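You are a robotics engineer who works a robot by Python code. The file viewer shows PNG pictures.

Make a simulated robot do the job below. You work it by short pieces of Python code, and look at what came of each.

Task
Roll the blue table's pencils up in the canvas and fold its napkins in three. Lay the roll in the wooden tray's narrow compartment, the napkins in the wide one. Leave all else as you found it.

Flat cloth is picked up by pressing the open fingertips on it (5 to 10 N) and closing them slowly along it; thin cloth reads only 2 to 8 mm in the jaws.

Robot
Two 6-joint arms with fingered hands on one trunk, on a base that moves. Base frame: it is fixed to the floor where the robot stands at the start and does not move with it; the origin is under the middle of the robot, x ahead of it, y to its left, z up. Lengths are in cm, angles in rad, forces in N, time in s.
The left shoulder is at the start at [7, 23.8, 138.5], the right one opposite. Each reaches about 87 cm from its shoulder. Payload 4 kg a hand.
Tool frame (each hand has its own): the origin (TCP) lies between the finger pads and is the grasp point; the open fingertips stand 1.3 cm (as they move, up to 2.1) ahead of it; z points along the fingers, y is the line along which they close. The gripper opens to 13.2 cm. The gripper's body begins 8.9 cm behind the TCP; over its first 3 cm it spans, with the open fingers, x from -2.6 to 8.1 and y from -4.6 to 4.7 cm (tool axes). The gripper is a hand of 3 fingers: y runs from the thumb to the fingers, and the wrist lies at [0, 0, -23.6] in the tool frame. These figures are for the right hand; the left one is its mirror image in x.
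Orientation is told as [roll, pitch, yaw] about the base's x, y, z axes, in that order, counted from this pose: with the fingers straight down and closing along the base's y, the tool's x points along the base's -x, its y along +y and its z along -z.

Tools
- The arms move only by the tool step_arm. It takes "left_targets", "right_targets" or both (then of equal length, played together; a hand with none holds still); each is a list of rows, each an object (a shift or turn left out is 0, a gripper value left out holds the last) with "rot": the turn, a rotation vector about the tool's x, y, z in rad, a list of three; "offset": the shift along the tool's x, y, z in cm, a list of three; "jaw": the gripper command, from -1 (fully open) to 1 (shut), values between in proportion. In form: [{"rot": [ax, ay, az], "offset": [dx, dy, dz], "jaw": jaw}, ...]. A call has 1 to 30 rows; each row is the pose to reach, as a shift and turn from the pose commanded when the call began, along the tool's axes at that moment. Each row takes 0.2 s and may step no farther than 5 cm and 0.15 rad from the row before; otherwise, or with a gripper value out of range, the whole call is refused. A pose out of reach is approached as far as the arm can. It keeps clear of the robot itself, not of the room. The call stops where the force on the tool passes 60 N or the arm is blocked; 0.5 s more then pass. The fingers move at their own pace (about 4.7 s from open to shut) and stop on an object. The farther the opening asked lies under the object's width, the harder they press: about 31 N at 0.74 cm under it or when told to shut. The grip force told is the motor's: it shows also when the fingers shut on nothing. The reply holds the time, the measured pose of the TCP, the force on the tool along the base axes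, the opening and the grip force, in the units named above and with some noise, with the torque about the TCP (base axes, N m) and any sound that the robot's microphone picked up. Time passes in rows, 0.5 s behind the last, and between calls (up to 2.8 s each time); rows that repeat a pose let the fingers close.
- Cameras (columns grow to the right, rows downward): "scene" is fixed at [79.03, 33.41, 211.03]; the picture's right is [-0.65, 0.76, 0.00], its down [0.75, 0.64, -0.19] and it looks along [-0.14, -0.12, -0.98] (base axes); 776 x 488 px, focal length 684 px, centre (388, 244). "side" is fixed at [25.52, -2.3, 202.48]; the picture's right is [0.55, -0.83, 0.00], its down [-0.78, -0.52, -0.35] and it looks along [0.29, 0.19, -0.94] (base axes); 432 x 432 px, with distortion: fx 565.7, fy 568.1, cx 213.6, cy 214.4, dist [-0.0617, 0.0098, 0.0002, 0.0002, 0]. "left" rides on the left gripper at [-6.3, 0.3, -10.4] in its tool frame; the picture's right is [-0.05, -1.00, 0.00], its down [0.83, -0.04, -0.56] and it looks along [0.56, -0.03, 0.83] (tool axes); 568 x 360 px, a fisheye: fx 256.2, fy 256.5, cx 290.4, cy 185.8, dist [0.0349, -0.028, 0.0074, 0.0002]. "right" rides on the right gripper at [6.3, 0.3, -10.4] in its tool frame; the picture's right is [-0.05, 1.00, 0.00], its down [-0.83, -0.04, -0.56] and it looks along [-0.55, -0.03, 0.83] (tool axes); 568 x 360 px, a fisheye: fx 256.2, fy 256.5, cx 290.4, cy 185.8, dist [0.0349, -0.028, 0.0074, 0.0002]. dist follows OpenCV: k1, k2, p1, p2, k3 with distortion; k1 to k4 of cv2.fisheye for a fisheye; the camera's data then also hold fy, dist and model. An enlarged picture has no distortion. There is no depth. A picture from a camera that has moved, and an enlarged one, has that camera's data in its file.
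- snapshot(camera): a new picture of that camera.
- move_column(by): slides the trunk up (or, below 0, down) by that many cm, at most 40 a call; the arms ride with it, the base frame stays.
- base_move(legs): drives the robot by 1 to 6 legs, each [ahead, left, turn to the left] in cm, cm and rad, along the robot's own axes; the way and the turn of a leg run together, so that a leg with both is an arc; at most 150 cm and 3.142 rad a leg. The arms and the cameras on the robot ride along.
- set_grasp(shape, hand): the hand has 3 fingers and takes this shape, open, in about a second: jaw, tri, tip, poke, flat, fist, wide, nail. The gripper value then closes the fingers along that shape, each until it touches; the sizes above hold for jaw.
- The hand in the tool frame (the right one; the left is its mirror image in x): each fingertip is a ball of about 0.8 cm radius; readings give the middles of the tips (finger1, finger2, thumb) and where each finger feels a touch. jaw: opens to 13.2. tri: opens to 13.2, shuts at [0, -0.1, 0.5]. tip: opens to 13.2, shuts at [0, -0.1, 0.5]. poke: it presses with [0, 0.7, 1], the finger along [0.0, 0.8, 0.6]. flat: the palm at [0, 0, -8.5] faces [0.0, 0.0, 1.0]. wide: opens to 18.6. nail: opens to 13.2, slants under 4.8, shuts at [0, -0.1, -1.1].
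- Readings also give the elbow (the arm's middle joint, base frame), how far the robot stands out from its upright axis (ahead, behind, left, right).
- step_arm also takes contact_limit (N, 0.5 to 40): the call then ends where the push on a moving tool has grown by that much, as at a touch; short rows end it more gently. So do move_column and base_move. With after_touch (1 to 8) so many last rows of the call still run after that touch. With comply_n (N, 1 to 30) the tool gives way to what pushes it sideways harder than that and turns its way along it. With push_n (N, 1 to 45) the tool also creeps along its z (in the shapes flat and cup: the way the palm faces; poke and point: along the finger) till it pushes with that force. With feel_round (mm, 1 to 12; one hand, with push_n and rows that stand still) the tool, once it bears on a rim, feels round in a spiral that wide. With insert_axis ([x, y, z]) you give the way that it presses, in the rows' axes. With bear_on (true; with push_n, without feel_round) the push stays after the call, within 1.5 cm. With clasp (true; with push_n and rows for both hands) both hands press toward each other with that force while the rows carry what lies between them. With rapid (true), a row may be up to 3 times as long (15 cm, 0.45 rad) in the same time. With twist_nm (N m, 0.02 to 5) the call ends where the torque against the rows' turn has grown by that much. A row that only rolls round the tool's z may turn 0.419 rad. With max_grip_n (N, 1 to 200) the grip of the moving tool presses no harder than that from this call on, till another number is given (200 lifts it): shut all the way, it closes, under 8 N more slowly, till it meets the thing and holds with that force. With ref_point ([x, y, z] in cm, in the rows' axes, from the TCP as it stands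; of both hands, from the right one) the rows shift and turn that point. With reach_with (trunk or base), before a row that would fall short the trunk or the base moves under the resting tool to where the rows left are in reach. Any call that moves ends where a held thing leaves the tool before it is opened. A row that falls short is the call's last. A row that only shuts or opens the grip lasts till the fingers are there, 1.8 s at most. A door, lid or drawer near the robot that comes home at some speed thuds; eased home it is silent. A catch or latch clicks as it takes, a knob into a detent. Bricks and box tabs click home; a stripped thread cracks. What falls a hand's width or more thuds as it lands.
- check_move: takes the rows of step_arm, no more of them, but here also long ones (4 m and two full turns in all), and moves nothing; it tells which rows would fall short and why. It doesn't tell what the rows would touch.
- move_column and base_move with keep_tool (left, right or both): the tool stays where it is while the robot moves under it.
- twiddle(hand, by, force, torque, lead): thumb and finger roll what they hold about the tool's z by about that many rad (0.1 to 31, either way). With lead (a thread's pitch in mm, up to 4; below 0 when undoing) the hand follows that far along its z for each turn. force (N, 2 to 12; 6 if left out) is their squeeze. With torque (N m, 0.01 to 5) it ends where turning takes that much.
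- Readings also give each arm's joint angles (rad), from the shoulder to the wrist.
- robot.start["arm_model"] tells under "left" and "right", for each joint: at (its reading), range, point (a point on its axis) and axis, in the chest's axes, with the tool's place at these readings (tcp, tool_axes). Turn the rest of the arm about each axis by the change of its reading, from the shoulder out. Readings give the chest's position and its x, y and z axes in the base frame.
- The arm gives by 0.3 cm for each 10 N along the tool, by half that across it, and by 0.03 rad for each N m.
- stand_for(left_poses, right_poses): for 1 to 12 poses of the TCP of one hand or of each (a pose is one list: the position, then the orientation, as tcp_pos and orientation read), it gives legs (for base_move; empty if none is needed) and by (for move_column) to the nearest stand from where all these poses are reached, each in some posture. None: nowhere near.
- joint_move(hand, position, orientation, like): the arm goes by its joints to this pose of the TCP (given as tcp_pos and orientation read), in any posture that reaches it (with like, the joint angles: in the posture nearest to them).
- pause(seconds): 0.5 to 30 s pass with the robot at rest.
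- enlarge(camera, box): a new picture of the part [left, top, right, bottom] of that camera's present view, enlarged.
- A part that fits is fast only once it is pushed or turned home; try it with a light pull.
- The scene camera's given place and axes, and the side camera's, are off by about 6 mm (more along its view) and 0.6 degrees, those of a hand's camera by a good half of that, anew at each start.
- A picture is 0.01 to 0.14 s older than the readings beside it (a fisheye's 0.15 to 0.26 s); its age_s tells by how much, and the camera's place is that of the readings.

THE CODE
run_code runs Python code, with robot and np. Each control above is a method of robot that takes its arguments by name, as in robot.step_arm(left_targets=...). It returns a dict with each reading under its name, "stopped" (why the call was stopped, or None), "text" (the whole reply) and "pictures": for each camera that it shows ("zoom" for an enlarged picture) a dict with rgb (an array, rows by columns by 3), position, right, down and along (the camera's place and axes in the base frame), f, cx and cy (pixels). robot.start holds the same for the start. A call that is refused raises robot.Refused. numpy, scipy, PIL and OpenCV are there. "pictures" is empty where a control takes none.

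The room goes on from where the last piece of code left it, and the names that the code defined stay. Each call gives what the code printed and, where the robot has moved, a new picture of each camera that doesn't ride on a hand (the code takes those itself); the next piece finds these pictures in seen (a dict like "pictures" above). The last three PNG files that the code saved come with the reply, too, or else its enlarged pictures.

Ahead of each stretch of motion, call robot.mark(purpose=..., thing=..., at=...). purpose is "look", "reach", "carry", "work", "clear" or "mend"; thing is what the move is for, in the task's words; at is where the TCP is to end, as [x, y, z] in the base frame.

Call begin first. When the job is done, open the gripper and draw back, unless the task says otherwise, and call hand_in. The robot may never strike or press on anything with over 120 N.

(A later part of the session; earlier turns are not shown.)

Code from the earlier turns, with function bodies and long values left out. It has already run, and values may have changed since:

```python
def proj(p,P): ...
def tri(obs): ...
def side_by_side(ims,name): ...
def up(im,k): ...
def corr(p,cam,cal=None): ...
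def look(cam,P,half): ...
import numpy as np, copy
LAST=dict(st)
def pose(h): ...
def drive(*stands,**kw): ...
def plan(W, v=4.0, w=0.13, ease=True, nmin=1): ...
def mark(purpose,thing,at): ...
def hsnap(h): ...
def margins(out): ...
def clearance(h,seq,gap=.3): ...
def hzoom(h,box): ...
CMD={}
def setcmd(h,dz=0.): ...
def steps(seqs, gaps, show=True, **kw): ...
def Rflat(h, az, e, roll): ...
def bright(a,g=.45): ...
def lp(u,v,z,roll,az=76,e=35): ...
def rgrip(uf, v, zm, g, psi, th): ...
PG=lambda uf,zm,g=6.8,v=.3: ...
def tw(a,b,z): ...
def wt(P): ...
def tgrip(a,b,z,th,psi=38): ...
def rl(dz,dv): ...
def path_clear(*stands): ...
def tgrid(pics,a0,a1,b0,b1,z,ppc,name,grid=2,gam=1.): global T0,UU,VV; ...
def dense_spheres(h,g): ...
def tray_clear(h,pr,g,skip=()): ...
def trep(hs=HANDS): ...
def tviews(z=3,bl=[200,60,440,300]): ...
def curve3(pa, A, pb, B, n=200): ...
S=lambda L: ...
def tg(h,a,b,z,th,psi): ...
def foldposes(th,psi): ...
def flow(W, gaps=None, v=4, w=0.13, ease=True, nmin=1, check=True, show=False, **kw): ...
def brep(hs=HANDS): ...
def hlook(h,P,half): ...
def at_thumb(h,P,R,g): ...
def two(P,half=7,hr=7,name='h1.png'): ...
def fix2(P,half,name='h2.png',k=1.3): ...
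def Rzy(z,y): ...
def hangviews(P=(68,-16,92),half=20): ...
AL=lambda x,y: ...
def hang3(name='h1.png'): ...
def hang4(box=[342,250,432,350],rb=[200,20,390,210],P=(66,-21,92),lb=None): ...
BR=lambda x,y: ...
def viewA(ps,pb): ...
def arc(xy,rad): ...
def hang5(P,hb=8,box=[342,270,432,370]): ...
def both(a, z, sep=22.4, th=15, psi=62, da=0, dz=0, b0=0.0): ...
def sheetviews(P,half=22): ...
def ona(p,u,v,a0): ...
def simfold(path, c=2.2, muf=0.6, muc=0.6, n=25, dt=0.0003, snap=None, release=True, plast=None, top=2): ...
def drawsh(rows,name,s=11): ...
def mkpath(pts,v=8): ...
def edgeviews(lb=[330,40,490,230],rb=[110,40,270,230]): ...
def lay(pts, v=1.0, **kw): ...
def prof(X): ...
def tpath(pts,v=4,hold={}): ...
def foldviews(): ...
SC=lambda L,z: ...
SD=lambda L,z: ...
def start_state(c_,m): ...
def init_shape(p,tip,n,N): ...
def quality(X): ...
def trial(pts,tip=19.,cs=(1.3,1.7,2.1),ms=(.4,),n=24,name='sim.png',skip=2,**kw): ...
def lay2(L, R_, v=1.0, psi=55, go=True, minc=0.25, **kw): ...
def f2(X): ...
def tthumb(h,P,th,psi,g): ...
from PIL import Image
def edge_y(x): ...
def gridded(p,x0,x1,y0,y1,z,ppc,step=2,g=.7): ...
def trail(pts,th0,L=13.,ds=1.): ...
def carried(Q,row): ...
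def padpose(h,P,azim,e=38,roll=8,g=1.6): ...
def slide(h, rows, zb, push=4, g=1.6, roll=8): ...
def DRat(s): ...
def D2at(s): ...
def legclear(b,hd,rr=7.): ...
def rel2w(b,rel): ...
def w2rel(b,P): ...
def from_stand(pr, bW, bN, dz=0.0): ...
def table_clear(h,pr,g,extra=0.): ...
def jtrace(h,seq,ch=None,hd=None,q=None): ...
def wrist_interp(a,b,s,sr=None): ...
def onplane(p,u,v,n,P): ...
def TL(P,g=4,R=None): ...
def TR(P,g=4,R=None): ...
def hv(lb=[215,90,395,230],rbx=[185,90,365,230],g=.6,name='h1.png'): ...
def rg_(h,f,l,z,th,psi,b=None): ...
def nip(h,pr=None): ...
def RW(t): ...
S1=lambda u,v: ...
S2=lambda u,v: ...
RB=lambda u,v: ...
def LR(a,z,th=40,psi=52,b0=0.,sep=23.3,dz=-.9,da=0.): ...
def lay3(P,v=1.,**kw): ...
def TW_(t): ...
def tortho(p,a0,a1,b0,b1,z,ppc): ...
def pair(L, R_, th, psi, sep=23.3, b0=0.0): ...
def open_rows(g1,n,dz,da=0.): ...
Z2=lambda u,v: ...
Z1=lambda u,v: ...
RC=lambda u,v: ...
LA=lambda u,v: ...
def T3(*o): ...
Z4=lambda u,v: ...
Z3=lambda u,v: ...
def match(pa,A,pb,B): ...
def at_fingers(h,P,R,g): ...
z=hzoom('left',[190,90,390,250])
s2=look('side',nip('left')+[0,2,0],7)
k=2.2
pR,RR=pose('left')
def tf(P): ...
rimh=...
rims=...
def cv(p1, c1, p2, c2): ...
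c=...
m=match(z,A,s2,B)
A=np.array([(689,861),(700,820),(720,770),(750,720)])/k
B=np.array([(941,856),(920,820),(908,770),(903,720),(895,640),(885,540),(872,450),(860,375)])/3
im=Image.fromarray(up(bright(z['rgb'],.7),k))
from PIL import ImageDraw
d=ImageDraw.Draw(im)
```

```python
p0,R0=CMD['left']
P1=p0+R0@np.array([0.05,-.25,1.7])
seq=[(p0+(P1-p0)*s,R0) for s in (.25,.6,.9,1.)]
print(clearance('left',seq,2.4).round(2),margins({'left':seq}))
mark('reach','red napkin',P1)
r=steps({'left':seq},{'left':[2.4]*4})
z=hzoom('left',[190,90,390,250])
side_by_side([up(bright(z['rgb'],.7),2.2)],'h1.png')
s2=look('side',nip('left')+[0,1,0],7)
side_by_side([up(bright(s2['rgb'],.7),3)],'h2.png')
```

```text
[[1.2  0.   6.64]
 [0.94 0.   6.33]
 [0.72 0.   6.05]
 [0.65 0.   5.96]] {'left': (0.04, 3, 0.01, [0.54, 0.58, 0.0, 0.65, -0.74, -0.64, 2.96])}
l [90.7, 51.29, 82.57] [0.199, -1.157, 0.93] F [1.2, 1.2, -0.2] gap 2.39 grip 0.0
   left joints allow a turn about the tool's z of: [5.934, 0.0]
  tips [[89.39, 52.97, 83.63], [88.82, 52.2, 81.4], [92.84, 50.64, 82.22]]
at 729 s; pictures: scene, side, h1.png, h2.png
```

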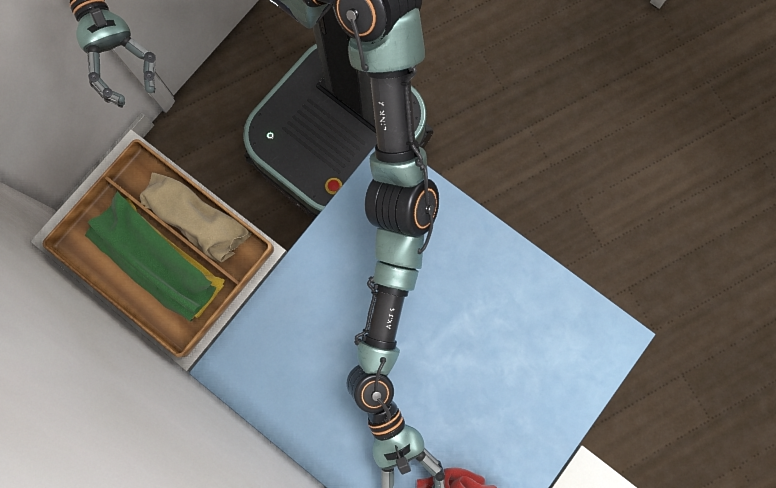

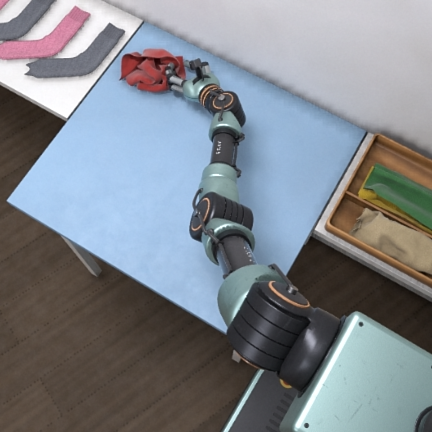

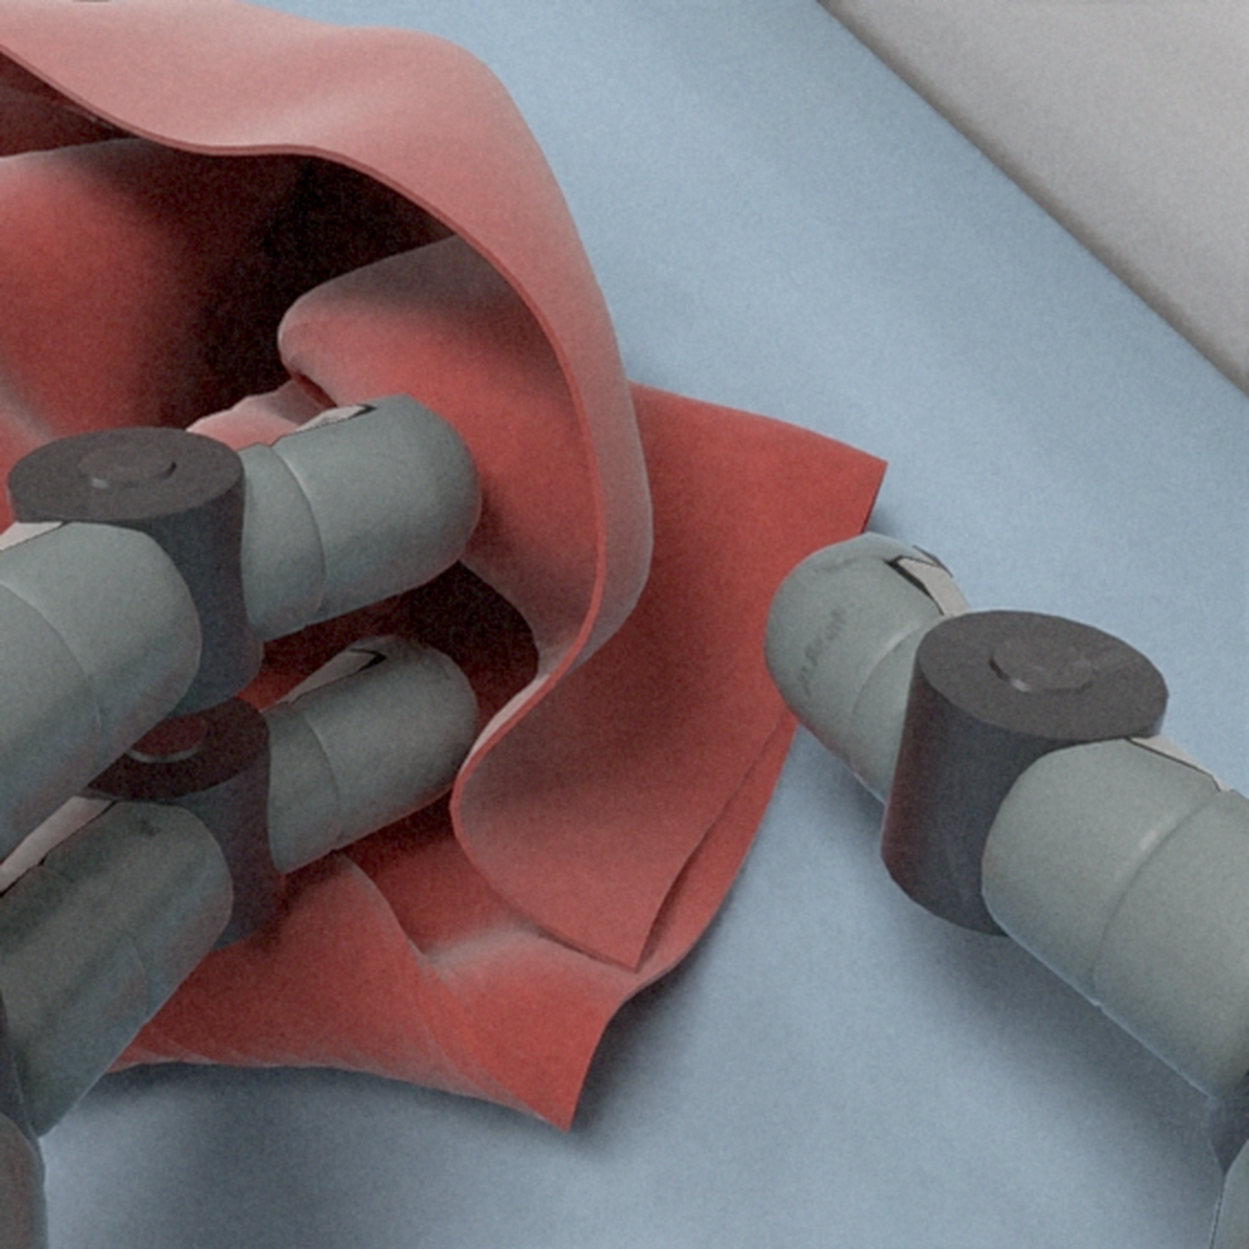

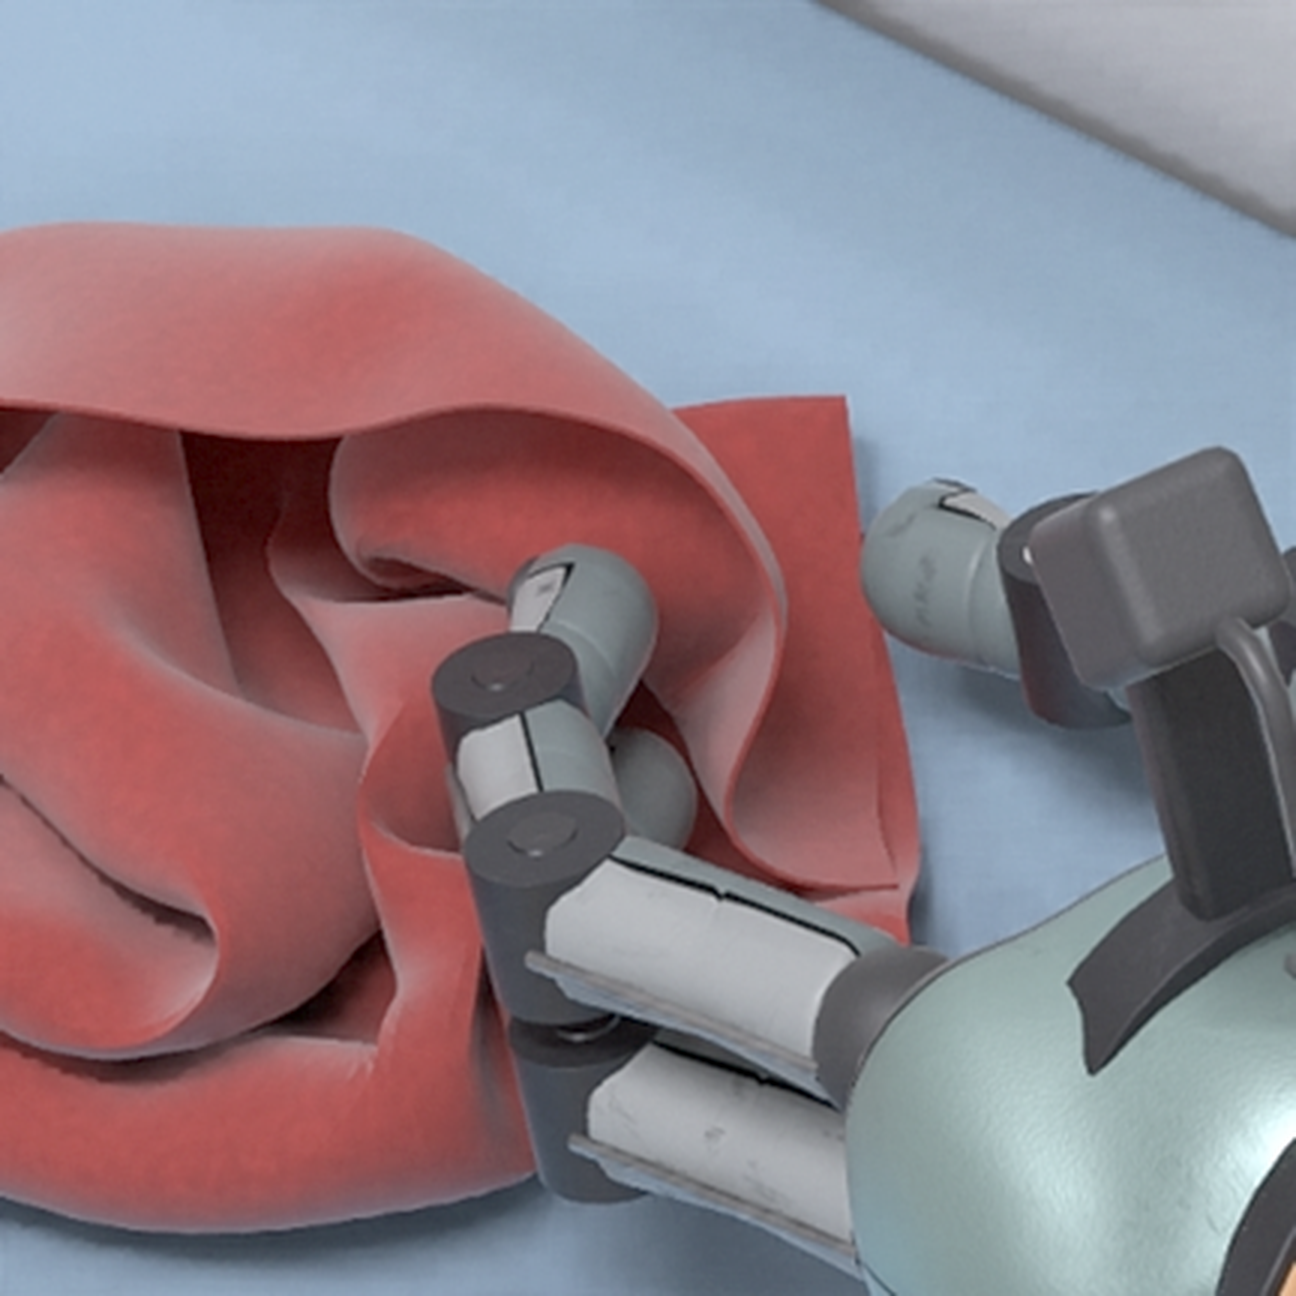

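```python
pR,RR=pose('left')
c=tri([(z,639/k,969/k),(s2,899/3,886/3)]); print('corner',c,tf(c[0]))
rimh=np.array([(639,969),(570,945),(510,905),(467,855),(456,805),(472,760),(515,715),(565,665),(595,605),(602,520),(590,440),(565,360)])/k
rims=np.array([(899,886),(840,888),(790,884),(750,865),(730,825),(733,780),(755,730),(775,680),(779,620),(760,560),(720,500),(670,450)])/3
C=curve3(z,rimh,s2,rims)
s_=np.r_[0,np.cumsum(np.linalg.norm(np.diff(C[:,:3],axis=0),axis=1))]
for i in range(0,len(C),4): print(round(s_[i],1),C[i].round(2),tf(C[i,:3]))
```

```text
corner (array([89.914, 49.387, 80.987]), [0.0, 0.0]) [ 2.25 -0.26 -1.27]
0.0 [89.91 49.39 80.99  0.  ] [ 2.25 -0.26 -1.27]
0.6 [89.49 49.66 81.25  0.  ] [ 2.03  0.26 -1.3 ]
1.1 [89.19 50.12 81.28  0.01] [ 1.92  0.73 -1.04]
1.7 [88.97 50.56 81.47  0.02] [ 1.65  1.14 -0.83]
2.3 [88.96 50.9  81.95  0.  ] [ 1.11  1.34 -0.74]
3.0 [89.21 51.01 82.54  0.01] [ 0.47  1.21 -0.78]
3.6 [89.62 50.96 83.03  0.01] [-0.06  0.86 -0.87]
4.2 [90.04 50.98 83.32  0.01] [-0.42  0.51 -0.8 ]
4.7 [90.41 51.15 83.6   0.01] [-0.83  0.28 -0.63]
5.2 [90.57 51.27 84.13  0.01] [-1.39  0.23 -0.68]
5.7 [90.72 51.58 84.44  0.01] [-1.81  0.26 -0.49]
6.2 [90.78 51.87 84.78  0.  ] [-2.23  0.37 -0.36]
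6.6 [90.79 52.19 85.1   0.01] [-2.63  0.52 -0.21]
at 729 s; pictures: none, as the robot has not moved
```

```python
p0,R0=CMD['left']; F1=p0+R0@np.array([0,2.0,.5])
gs=[1.9,1.35,.8,.3,0,0,0,0]
seq=[]
for i,g in enumerate(gs):
    s=min(1,(i+1)/4)
    seq.append(at_fingers('left',F1-R0[:,1]*.6*s+np.array([0,0,.15*s]),R0,max(g,0)))
print(np.round([p for p,_ in seq],2), margins({'left':seq}))
mark('reach','red napkin',seq[-1][0])
r=steps({'left':seq},{'left':gs})
print(r['left_fingertips'],r.get('left_touch'))
```

```text
[[90.55 51.34 82.68]
 [90.44 51.39 82.73]
 [90.33 51.44 82.78]
 [90.24 51.49 82.82]
 [90.1  51.55 82.84]
 [90.1  51.55 82.84]
 [90.1  51.55 82.84]
 [90.1  51.55 82.84]] {'left': (0.05, 0, 0.0, [0.51, 0.59, 0.0, 0.69, -0.71, -0.65, 2.94])}
l [90.2, 51.6, 82.78] [0.199, -1.157, 0.932] F [1.3, 1.4, -0.4] gap 0.0 grip 30.7
   left_mean force: [1.12, 1.37, -0.37] | right_mean force: [-0.99, 0.0, -0.69] | left joints allow a turn about the tool's z of: [5.934, 0.0]
  tips [[90.15, 52.79, 83.64], [89.76, 51.72, 81.54], [90.79, 51.73, 82.6]]
[[-1.16, 0.64, 0.64], [1.2, 0.35, 0.42], [-0.02, -0.49, 0.4]] None
at 731 s; pictures: scene, side
```

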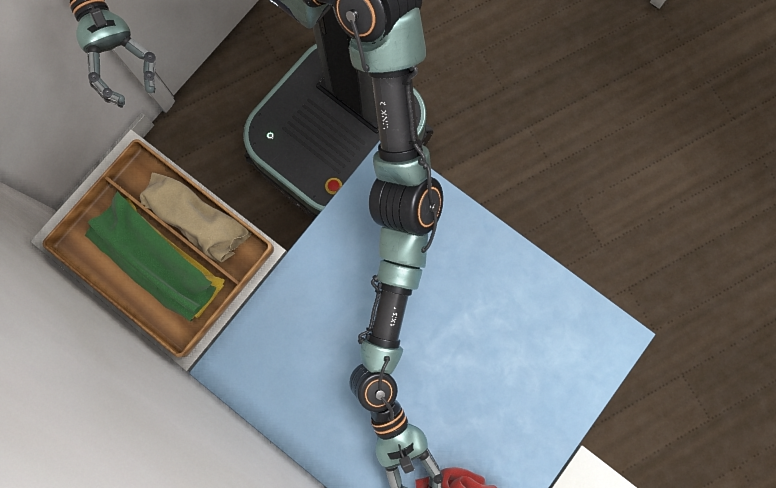

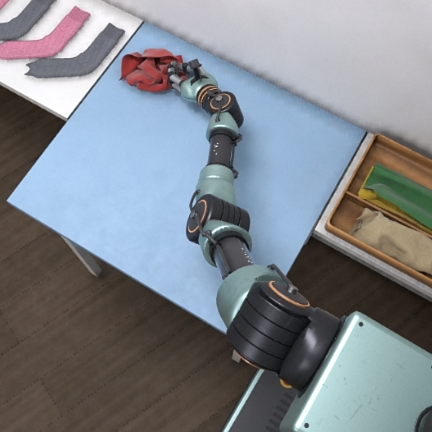

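```python
z=hzoom('left',[190,90,390,250])
side_by_side([up(bright(z['rgb'],.7),2.2)],'h1.png')
```

```text
at 732 s; pictures: h1.png
```

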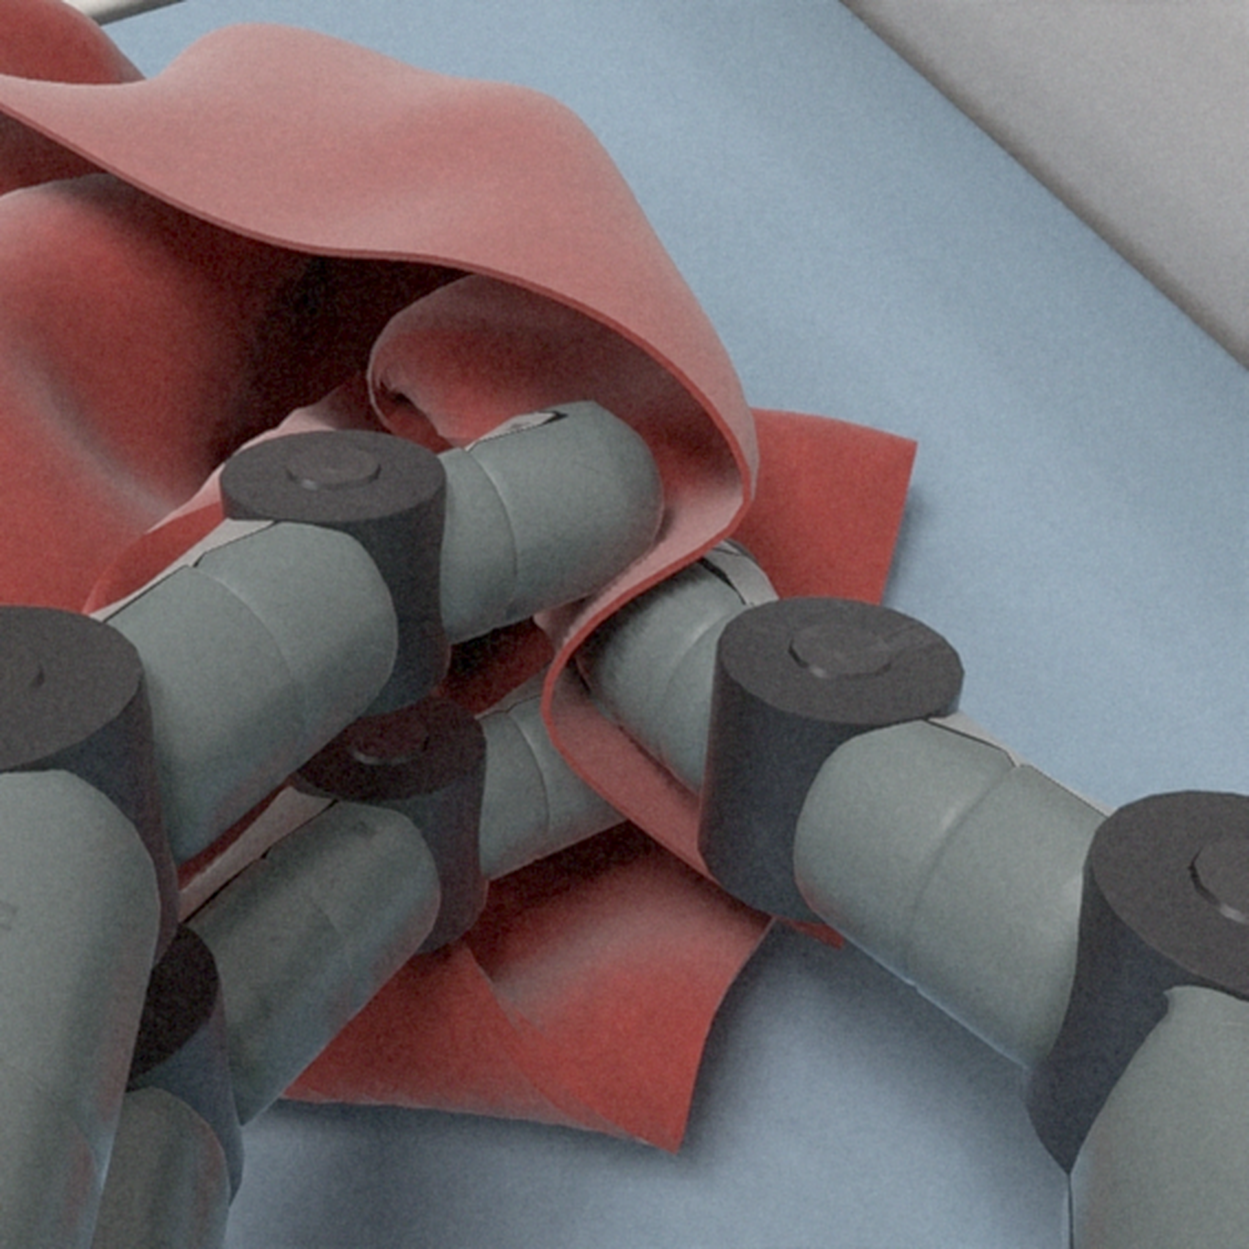

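```python
setcmd('left')
W=[(np.array([89.6,50.5,88.]),Rflat('left',-65,22,2)),(np.array([87.,45,103]),Rflat('left',-58,20,-12)),(np.array([85.,36,117]),Rflat('left',-48,20,-30))]
out,kn=plan({'left':[CMD['left']]+W},2.6,.1)
print(len(out['left']),margins(out)); q=jtrace('left',out['left'][::2]+out['left'][-1:]); print(clearance('left',out['left']).round(1).T)
```

```text
16 {'left': (0.0, 8, 10.58, [0.08, 1.51, 0.0, 2.09, 0.41, -1.39, 3.0])}
[90.1 51.4 84. ] [ 0.47  0.61  0.    0.78 -0.64 -0.69  2.9 ] 0.0
[89.5 50.2 89. ] [ 0.34  0.68  0.    1.08 -0.46 -0.85  2.83] 0.0
[88.7 48.8 93.8] [ 0.23  0.79  0.    1.33 -0.31 -0.97  2.85] 0.0
[87.8 47.  98.6] [ 0.14  0.91  0.    1.53 -0.18 -1.09  2.93] 0.02
[ 87.   44.9 103.1] [ 0.06  1.06  0.    1.7  -0.06 -1.18  3.  ] 1.04
[ 86.3  42.6 107.6] [-0.03  1.28  0.    1.84  0.11 -1.24  3.  ] 5.23
[ 85.7  39.9 111.8] [-0.11  1.56  0.    1.95  0.3  -1.27  3.  ] 8.61
[ 85.1  36.8 116. ] [ 0.05  1.51  0.    2.07  0.38 -1.37  3.  ] 5.48
[ 85.  36. 117.] [ 0.01  1.63  0.    2.08  0.43 -1.35  3.  ] 10.02
[[ 1.9  4.4  6.8  9.2 11.6 14.  16.3 18.6 20.8 23.  25.2 27.3 29.5 31.5 33.5 34.4]
 [ 0.   0.   0.   0.   0.   0.   0.   0.   0.   0.   0.   0.   0.   0.   3.   3. ]
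 [ 7.   7.3  7.7  8.2  8.7  9.3  9.9 10.4 11.  11.5 12.  12.5 12.9 13.3 13.6 13.8]]
at 732 s; pictures: none, as the robot has not moved
```

```python
def chest_at(bx,by=-25.84,H=124.05): return [bx+.24,by+.29,H]
def wp(h,Wr,az,e,ro):
    R=Rflat(h,az,e,ro); return np.array(Wr,float)+23.62*R[:,2],R
print(CMD['left'][0]-23.62*CMD['left'][1][:,2])
W=[(np.array([89.6,50.6,88.]),Rflat('left',-66,21,5)),wp('left',(76,25,106),-60,8,8)]
out,kn=plan({'left':[CMD['left']]+W},2.6,.1)
print(len(out['left']),margins(out)); q=jtrace('left',out['left'][::2]+out['left'][-1:])
bx=20.; dx=bx-33.87
p1=(W[-1][0]+[dx,dx*.022,0],W[-1][1])
W2=[wp('left',(59,18,114),-15,8,-5),wp('left',(55.5,9,119),35,18,-28),wp('left',(55,1,121),70,33,-55)]
o2,kn=plan({'left':[p1]+W2},4,.13); print(len(o2['left']))
q=jtrace('left',o2['left'][::2]+o2['left'][-1:],chest_at(bx),.022,q)
```

```text
[81.309 31.797 92.09 ]
10 {'left': (0.1, 0, 0.01, [0.08, 0.88, 0.0, 1.62, -0.46, -1.09, 2.79])}
[90.1 51.4 83.9] [ 0.48  0.6   0.    0.77 -0.65 -0.69  2.9 ] 0.0
[89.5 50.5 88.5] [ 0.36  0.66  0.    1.03 -0.54 -0.83  2.81] 0.0
[89.  49.2 93. ] [ 0.26  0.72  0.    1.25 -0.5  -0.92  2.79] 0.01
[88.4 47.7 97.3] [ 0.17  0.79  0.    1.42 -0.48 -1.    2.79] 0.01
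[ 87.8  45.8 101.7] [ 0.1   0.86  0.    1.58 -0.46 -1.07  2.79] 0.0
[ 87.7  45.3 102.7] [ 0.08  0.88  0.    1.62 -0.46 -1.09  2.79] 0.0
20
[ 74.9  43.4 103.6] [ 0.08  0.89  0.    1.67 -0.42 -1.08  2.77] 0.0
[ 78.6  36.9 107. ] [ 0.07  0.95  0.    1.81 -0.24 -0.98  2.72] 0.0
[ 80.9  30.3 109.6] [ 0.05  1.01  0.    1.92 -0.08 -0.86  2.7 ] 0.0
[ 81.6  23.4 110.8] [ 0.01  1.08  0.    2.01  0.05 -0.7   2.71] 0.0
[ 80.7  15.9 111.2] [ 0.01  1.12  0.    2.11  0.34 -0.67  2.59] 0.0
[ 78.6   8.1 111.5] [ 0.03  1.09  0.    2.21  0.63 -0.68  2.42] 0.0
[ 75.9   0.7 111.7] [ 0.08  0.98  0.    2.28  0.92 -0.76  2.2 ] 0.0
[ 72.9  -5.8 111.6] [ 0.17  0.79  0.    2.31  1.12 -1.    2.05] 0.0
[ 68.6 -11.4 110.5] [ 0.27  0.53  0.    2.35  1.17 -1.39  2.06] 0.0
[ 63.2 -16.5 108.7] [ 0.28  0.27  0.    2.38  1.18 -1.73  2.11] 0.0
[ 61.8 -17.6 108.1] [ 0.27  0.2   0.    2.39  1.18 -1.81  2.12] 0.0
at 732 s; pictures: none, as the robot has not moved
```

```python
mark('carry','red napkin',W[-1][0])
r=flow({'left':W},{'left':0},v=2.6,w=.1)
print(r['left_fingertips'])
p=hsnap('left'); s2=look('side',[86,52,90],18)
side_by_side([up(bright(p['rgb'],.7),1.8),up(bright(s2['rgb'],.8),1.7)],'h1.png')
```

```text
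10 rows {'left': (0.1, 0, 0.01)}
left None tcp [87.62, 45.11, 102.72] gap 0.0 grip 30.7 tips [[87.7, 46.0, 103.9], [87.4, 45.6, 101.5], [88.2, 45.2, 102.6]] F [1.0, 1.4, -0.8]
[[-1.17, 0.56, 0.63], [1.19, 0.21, 0.46], [-0.02, -0.49, 0.4]]
at 735 s; pictures: scene, side, h1.png
```

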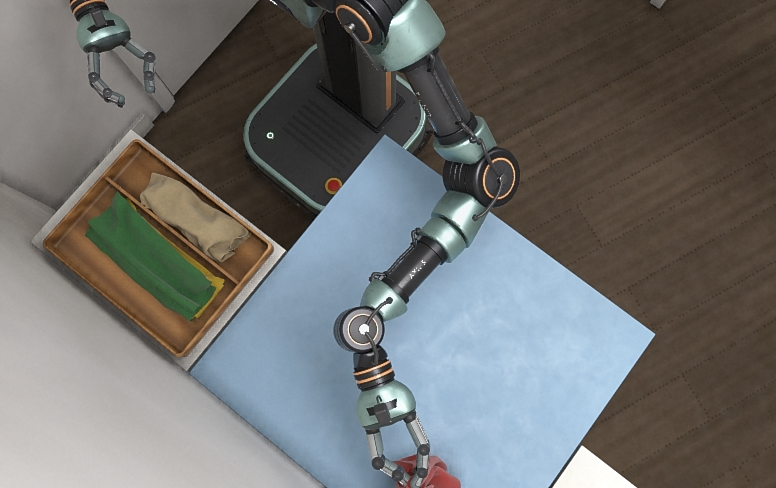

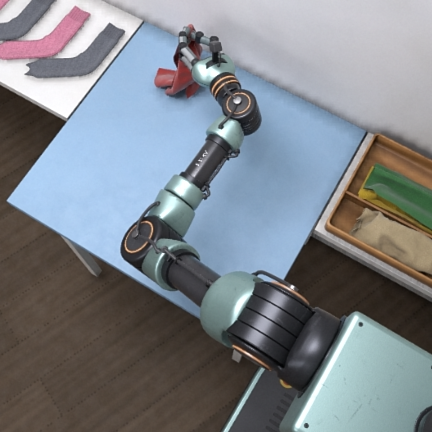

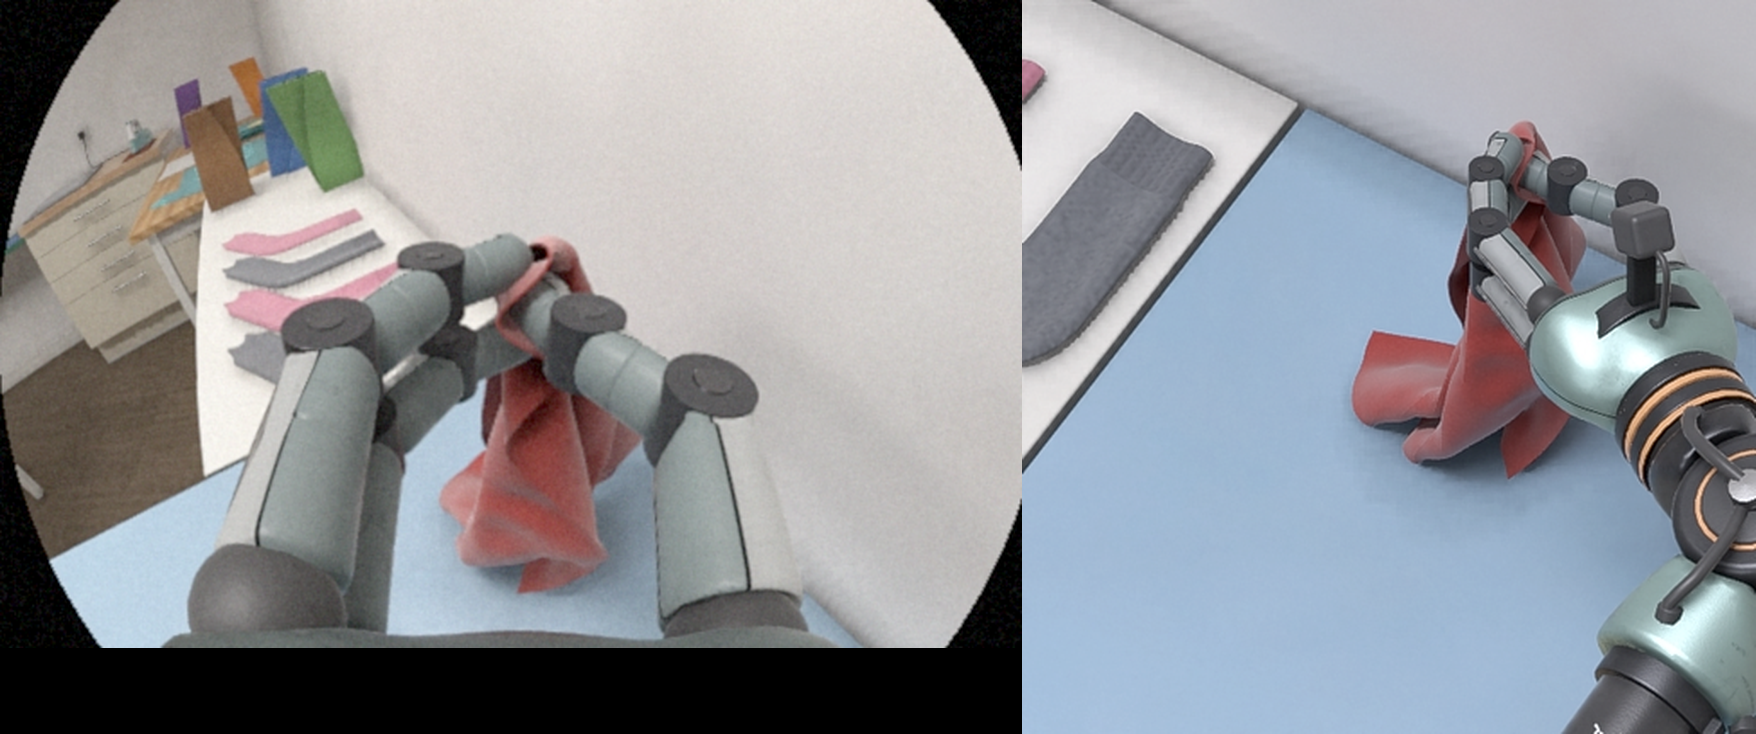

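```python
B1=(18.5,-26.0,0.022)
print(path_clear(B1))
mark('carry','red napkin',CMD['left'][0]+[-15.4,-.2,0])
r=drive(B1); setcmd('left'); setcmd('right'); brep()
s2=look('side',[72,46,90],18); s1=look('scene',[72,46,90],18)
side_by_side([up(bright(s1['rgb'],.8),1.3),up(bright(s2['rgb'],.8),1.7)],'h1.png')
```

```text
3.8
l [72.18, 44.55, 102.76] [0.806, -1.377, 0.227] F [0.6, 1.9, -0.7] gap 0.0 grip 31.0
r [54.24, -35.49, 94.68] [0.766, 1.201, -1.155] F [-1.2, -0.1, -0.4] gap 4.01 grip 0.1
base [18.23, -25.83, 0.021] chest [18.42, -25.97, 124.05]
left None tcp [72.18, 44.55, 102.76] gap 0.0 grip 31.0 tips [[72.2, 45.4, 103.9], [72.0, 45.0, 101.6], [72.8, 44.6, 102.7]] F [0.6, 1.9, -0.7]
right None tcp [54.24, -35.49, 94.68] gap 4.01 grip 0.1 tips [[56.8, -35.4, 96.3], [57.2, -36.3, 94.2], [51.7, -34.2, 93.8]] F [-1.2, -0.1, -0.4]
at 737 s; pictures: scene, side, h1.png
```

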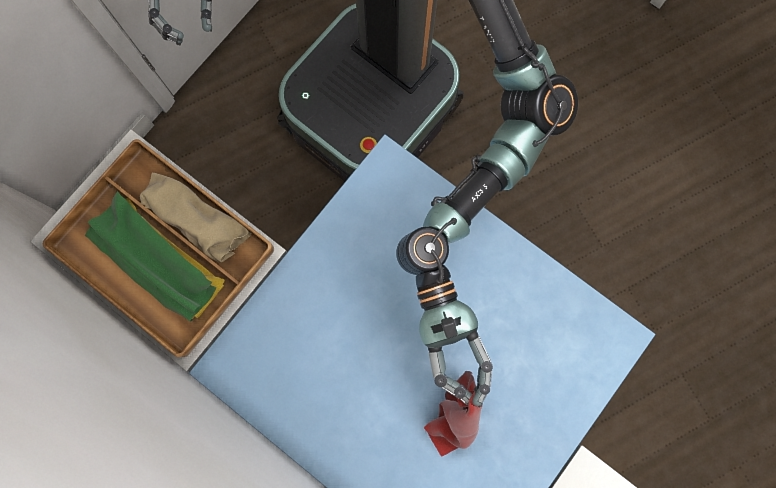

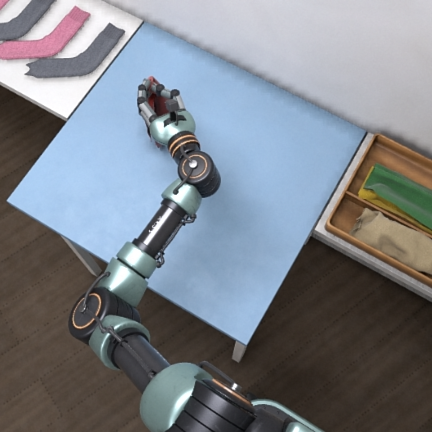

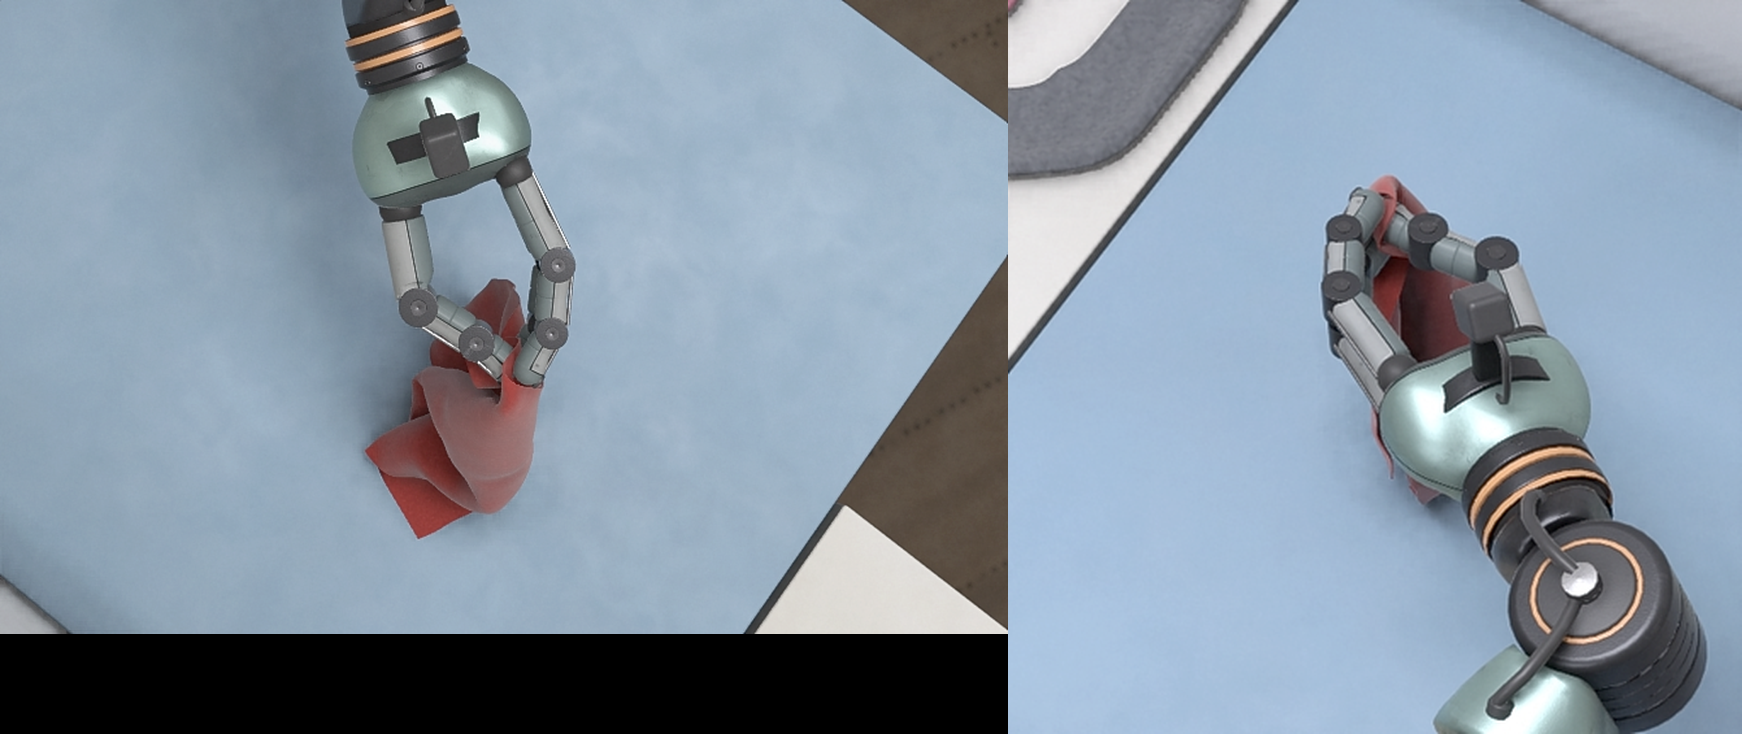

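```python
W2=[wp('left',(56,17,115),-15,12,-5),wp('left',(52.5,8.5,120),35,27,-28),wp('left',(53.2,.8,121),70,33,-55)]
o2,kn=plan({'left':[CMD['left']]+W2},3.6,.12); print(len(o2['left']),margins(o2))
q=jtrace('left',o2['left'][::2]+o2['left'][-1:])
```

```text
21 {'left': (0.12, 20, 0.02, [0.27, 0.22, 0.0, 2.39, 1.19, -1.79, 2.12])}
[ 73.   43.  103.6] [ 0.07  0.9   0.    1.67 -0.42 -1.08  2.78] 0.0
[ 75.8  36.8 106.6] [ 0.04  0.98  0.    1.83 -0.23 -1.03  2.73] 0.0
[ 77.6  30.5 108.9] [ 0.01  1.08  0.    1.96 -0.05 -0.94  2.74] 0.02
[ 78.3  24.1 110.1] [-0.05  1.18  0.    2.05  0.07 -0.8   2.81] 0.0
[ 77.8  17.6 110. ] [-0.05  1.24  0.    2.13  0.3  -0.73  2.73] 0.0
[ 75.9  10.9 109.9] [-0.05  1.29  0.    2.22  0.54 -0.69  2.64] 0.02
[ 73.3   4.2 109.6] [-0.01  1.24  0.    2.29  0.82 -0.72  2.44] 0.0
[ 70.4  -2.1 109.3] [ 0.07  1.05  0.    2.34  1.07 -0.88  2.2 ] 0.0
[ 67.3  -8.1 109. ] [ 0.19  0.75  0.    2.36  1.17 -1.24  2.09] 0.0
[ 63.3 -13.8 108.5] [ 0.26  0.45  0.    2.38  1.2  -1.57  2.1 ] 0.0
[ 60.  -17.8 108.1] [ 0.27  0.22  0.    2.39  1.19 -1.79  2.12] 0.01
[ 60.  -17.8 108.1] [ 0.27  0.22  0.    2.39  1.19 -1.79  2.12] 0.01
at 737 s; pictures: none, as the robot has not moved
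```

```python
mark('carry','red napkin',W2[-1][0])
r=flow({'left':W2},{'left':0},v=3.4,w=.115)
print(r['left_fingertips'])
```

```text
22 rows {'left': (0.12, 21, 0.02)}
left None tcp [60.13, -17.8, 107.98] gap 0.0 grip 31.3 tips [[61.6, -18.0, 107.8], [59.3, -18.0, 107.0], [60.1, -18.2, 108.0]] F [-1.2, -0.3, 0.0]
[[-1.17, 0.56, 0.63], [1.19, 0.21, 0.46], [0.03, -0.32, 0.26]]
at 743 s; pictures: scene, side
```

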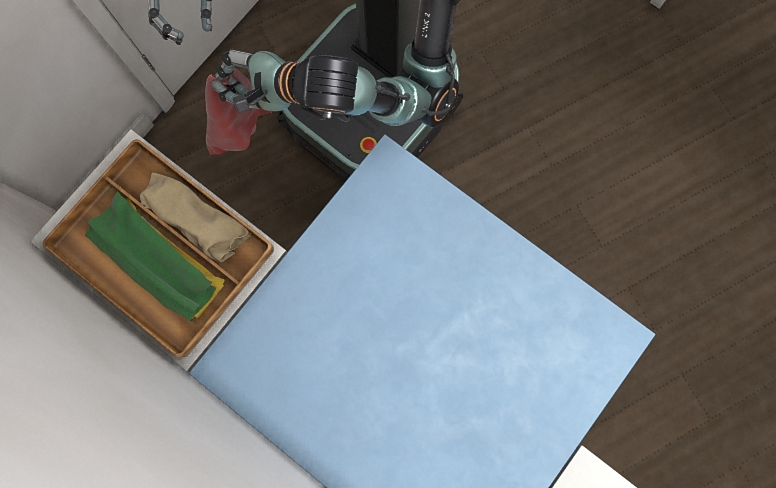

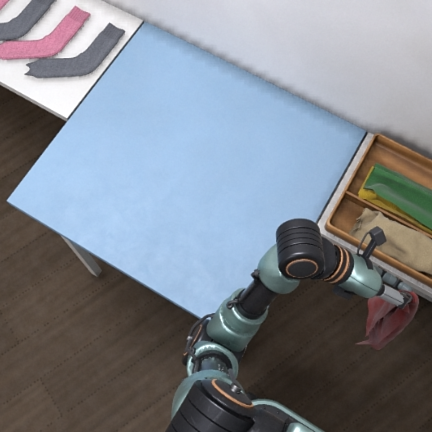

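```python
Pn=nip('left')
def views4(P,half=13):
    s1=look('scene',P,half); s2=look('side',P,half); rr_=hsnap('right'); ll=hsnap('left')
    side_by_side([up(bright(s1['rgb'],.8),1.5),up(bright(s2['rgb'],.7),1.8)],'h1.png'); side_by_side([up(bright(ll['rgb'],.8),1.7),up(bright(rr_['rgb'],.7),1.7)],'h2.png'); return s1,s2,ll,rr_
s1,s2,ll,rr_=views4(Pn-[0,0,17],15)
```

```text
at 744 s; pictures: h1.png, h2.png
```

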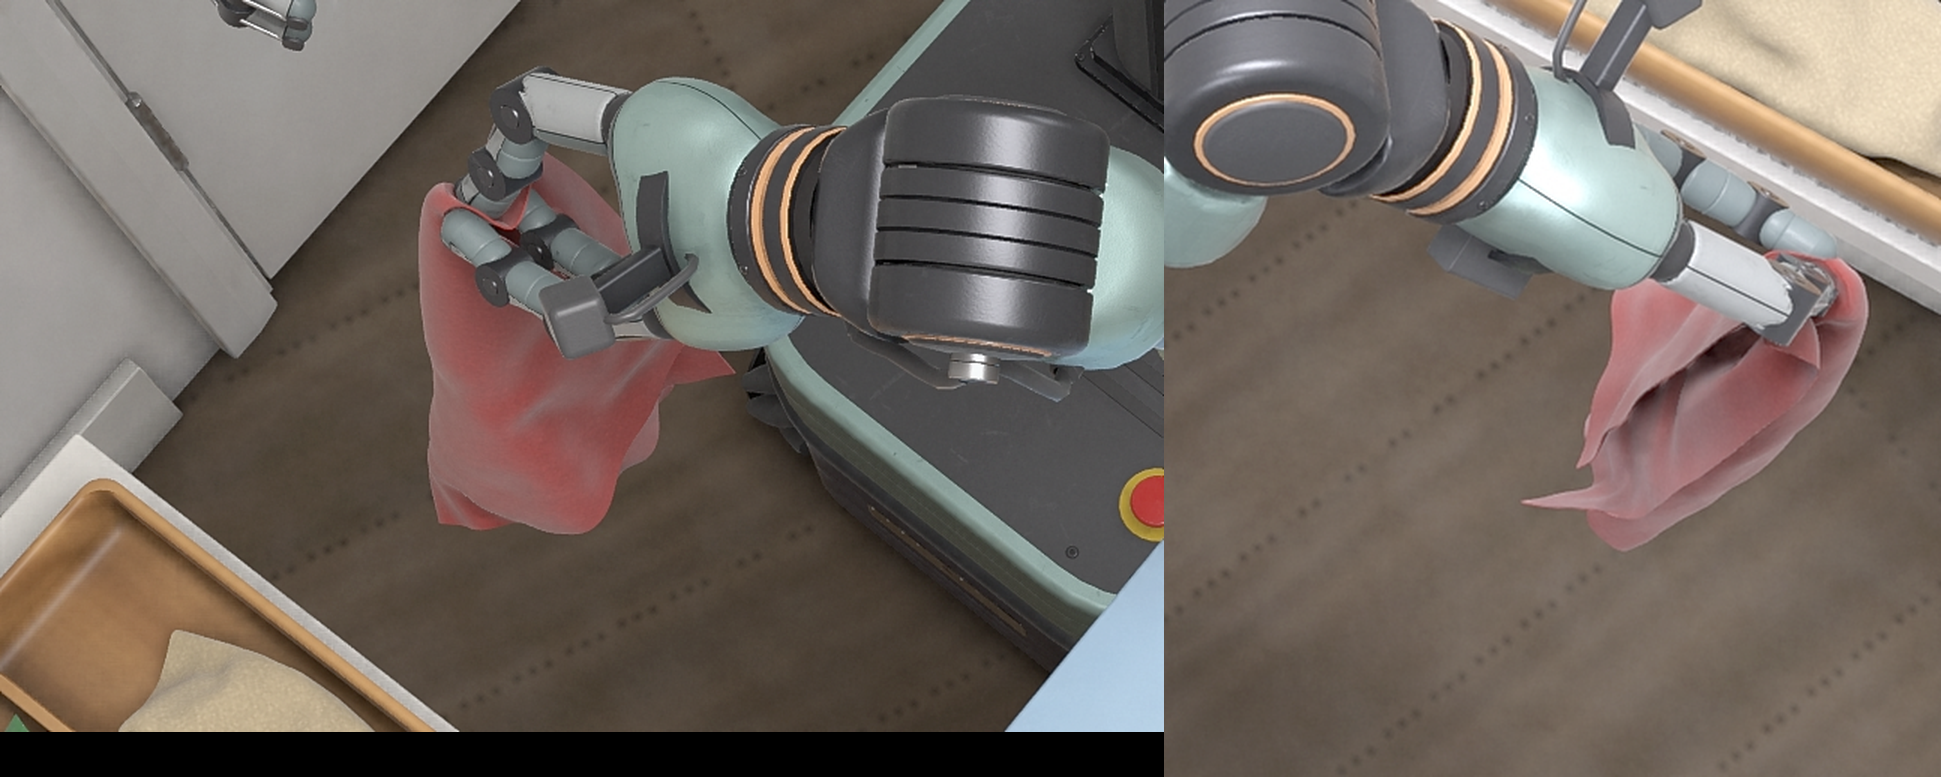

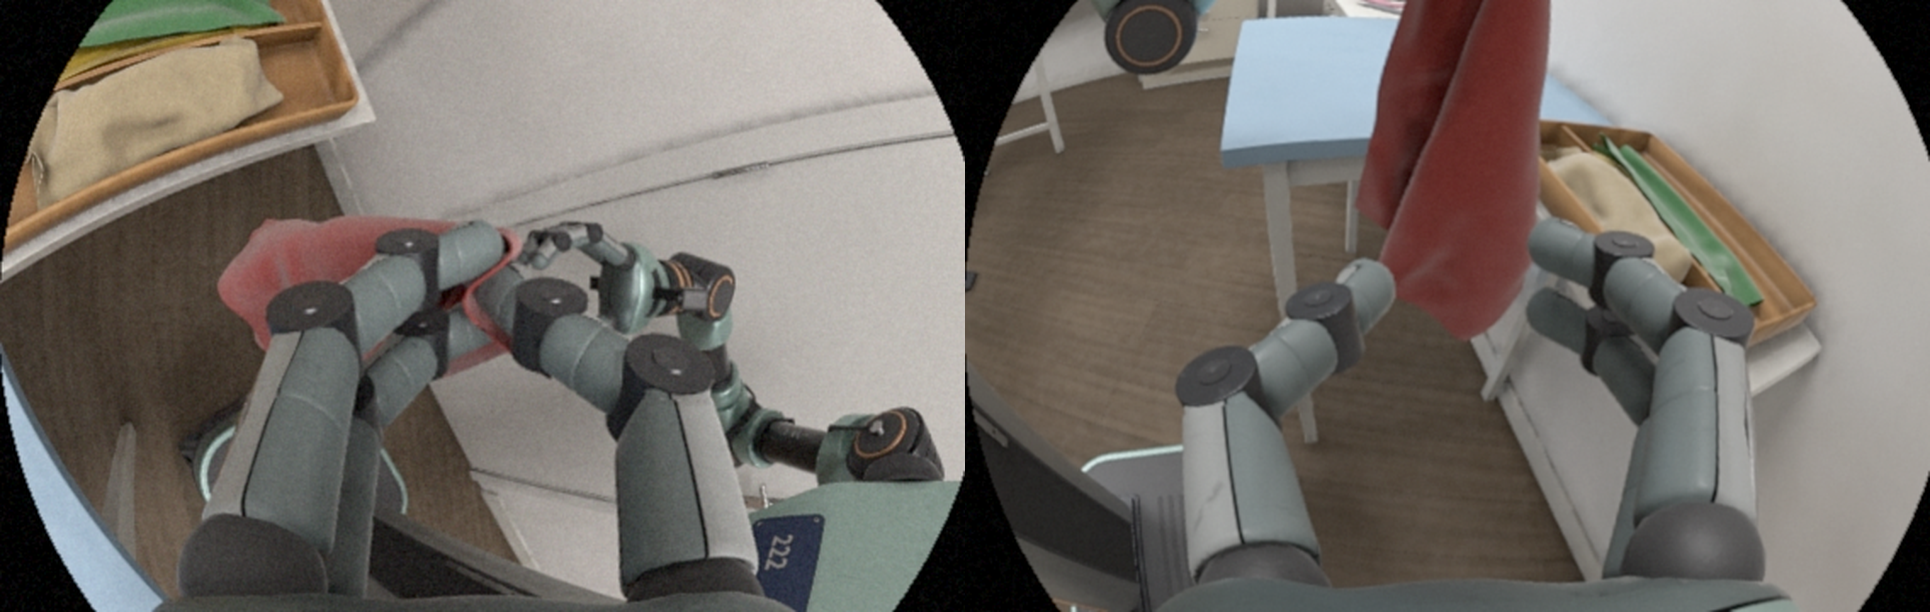

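```python
s1=look('scene',Pn-[0,0,20],11); s2=corr(robot.enlarge(camera='side',box=[342,275,432,365])['pictures']['zoom'],'side'); rb=hzoom('right',[185,0,395,210])
side_by_side([up(bright(s2['rgb'],.7),2.1),up(bright(rb['rgb'],.65),1.7)],'h1.png'); side_by_side([up(bright(s1['rgb'],.8),2.)],'h2.png')
```

```text
at 747 s; pictures: h1.png, h2.png
```

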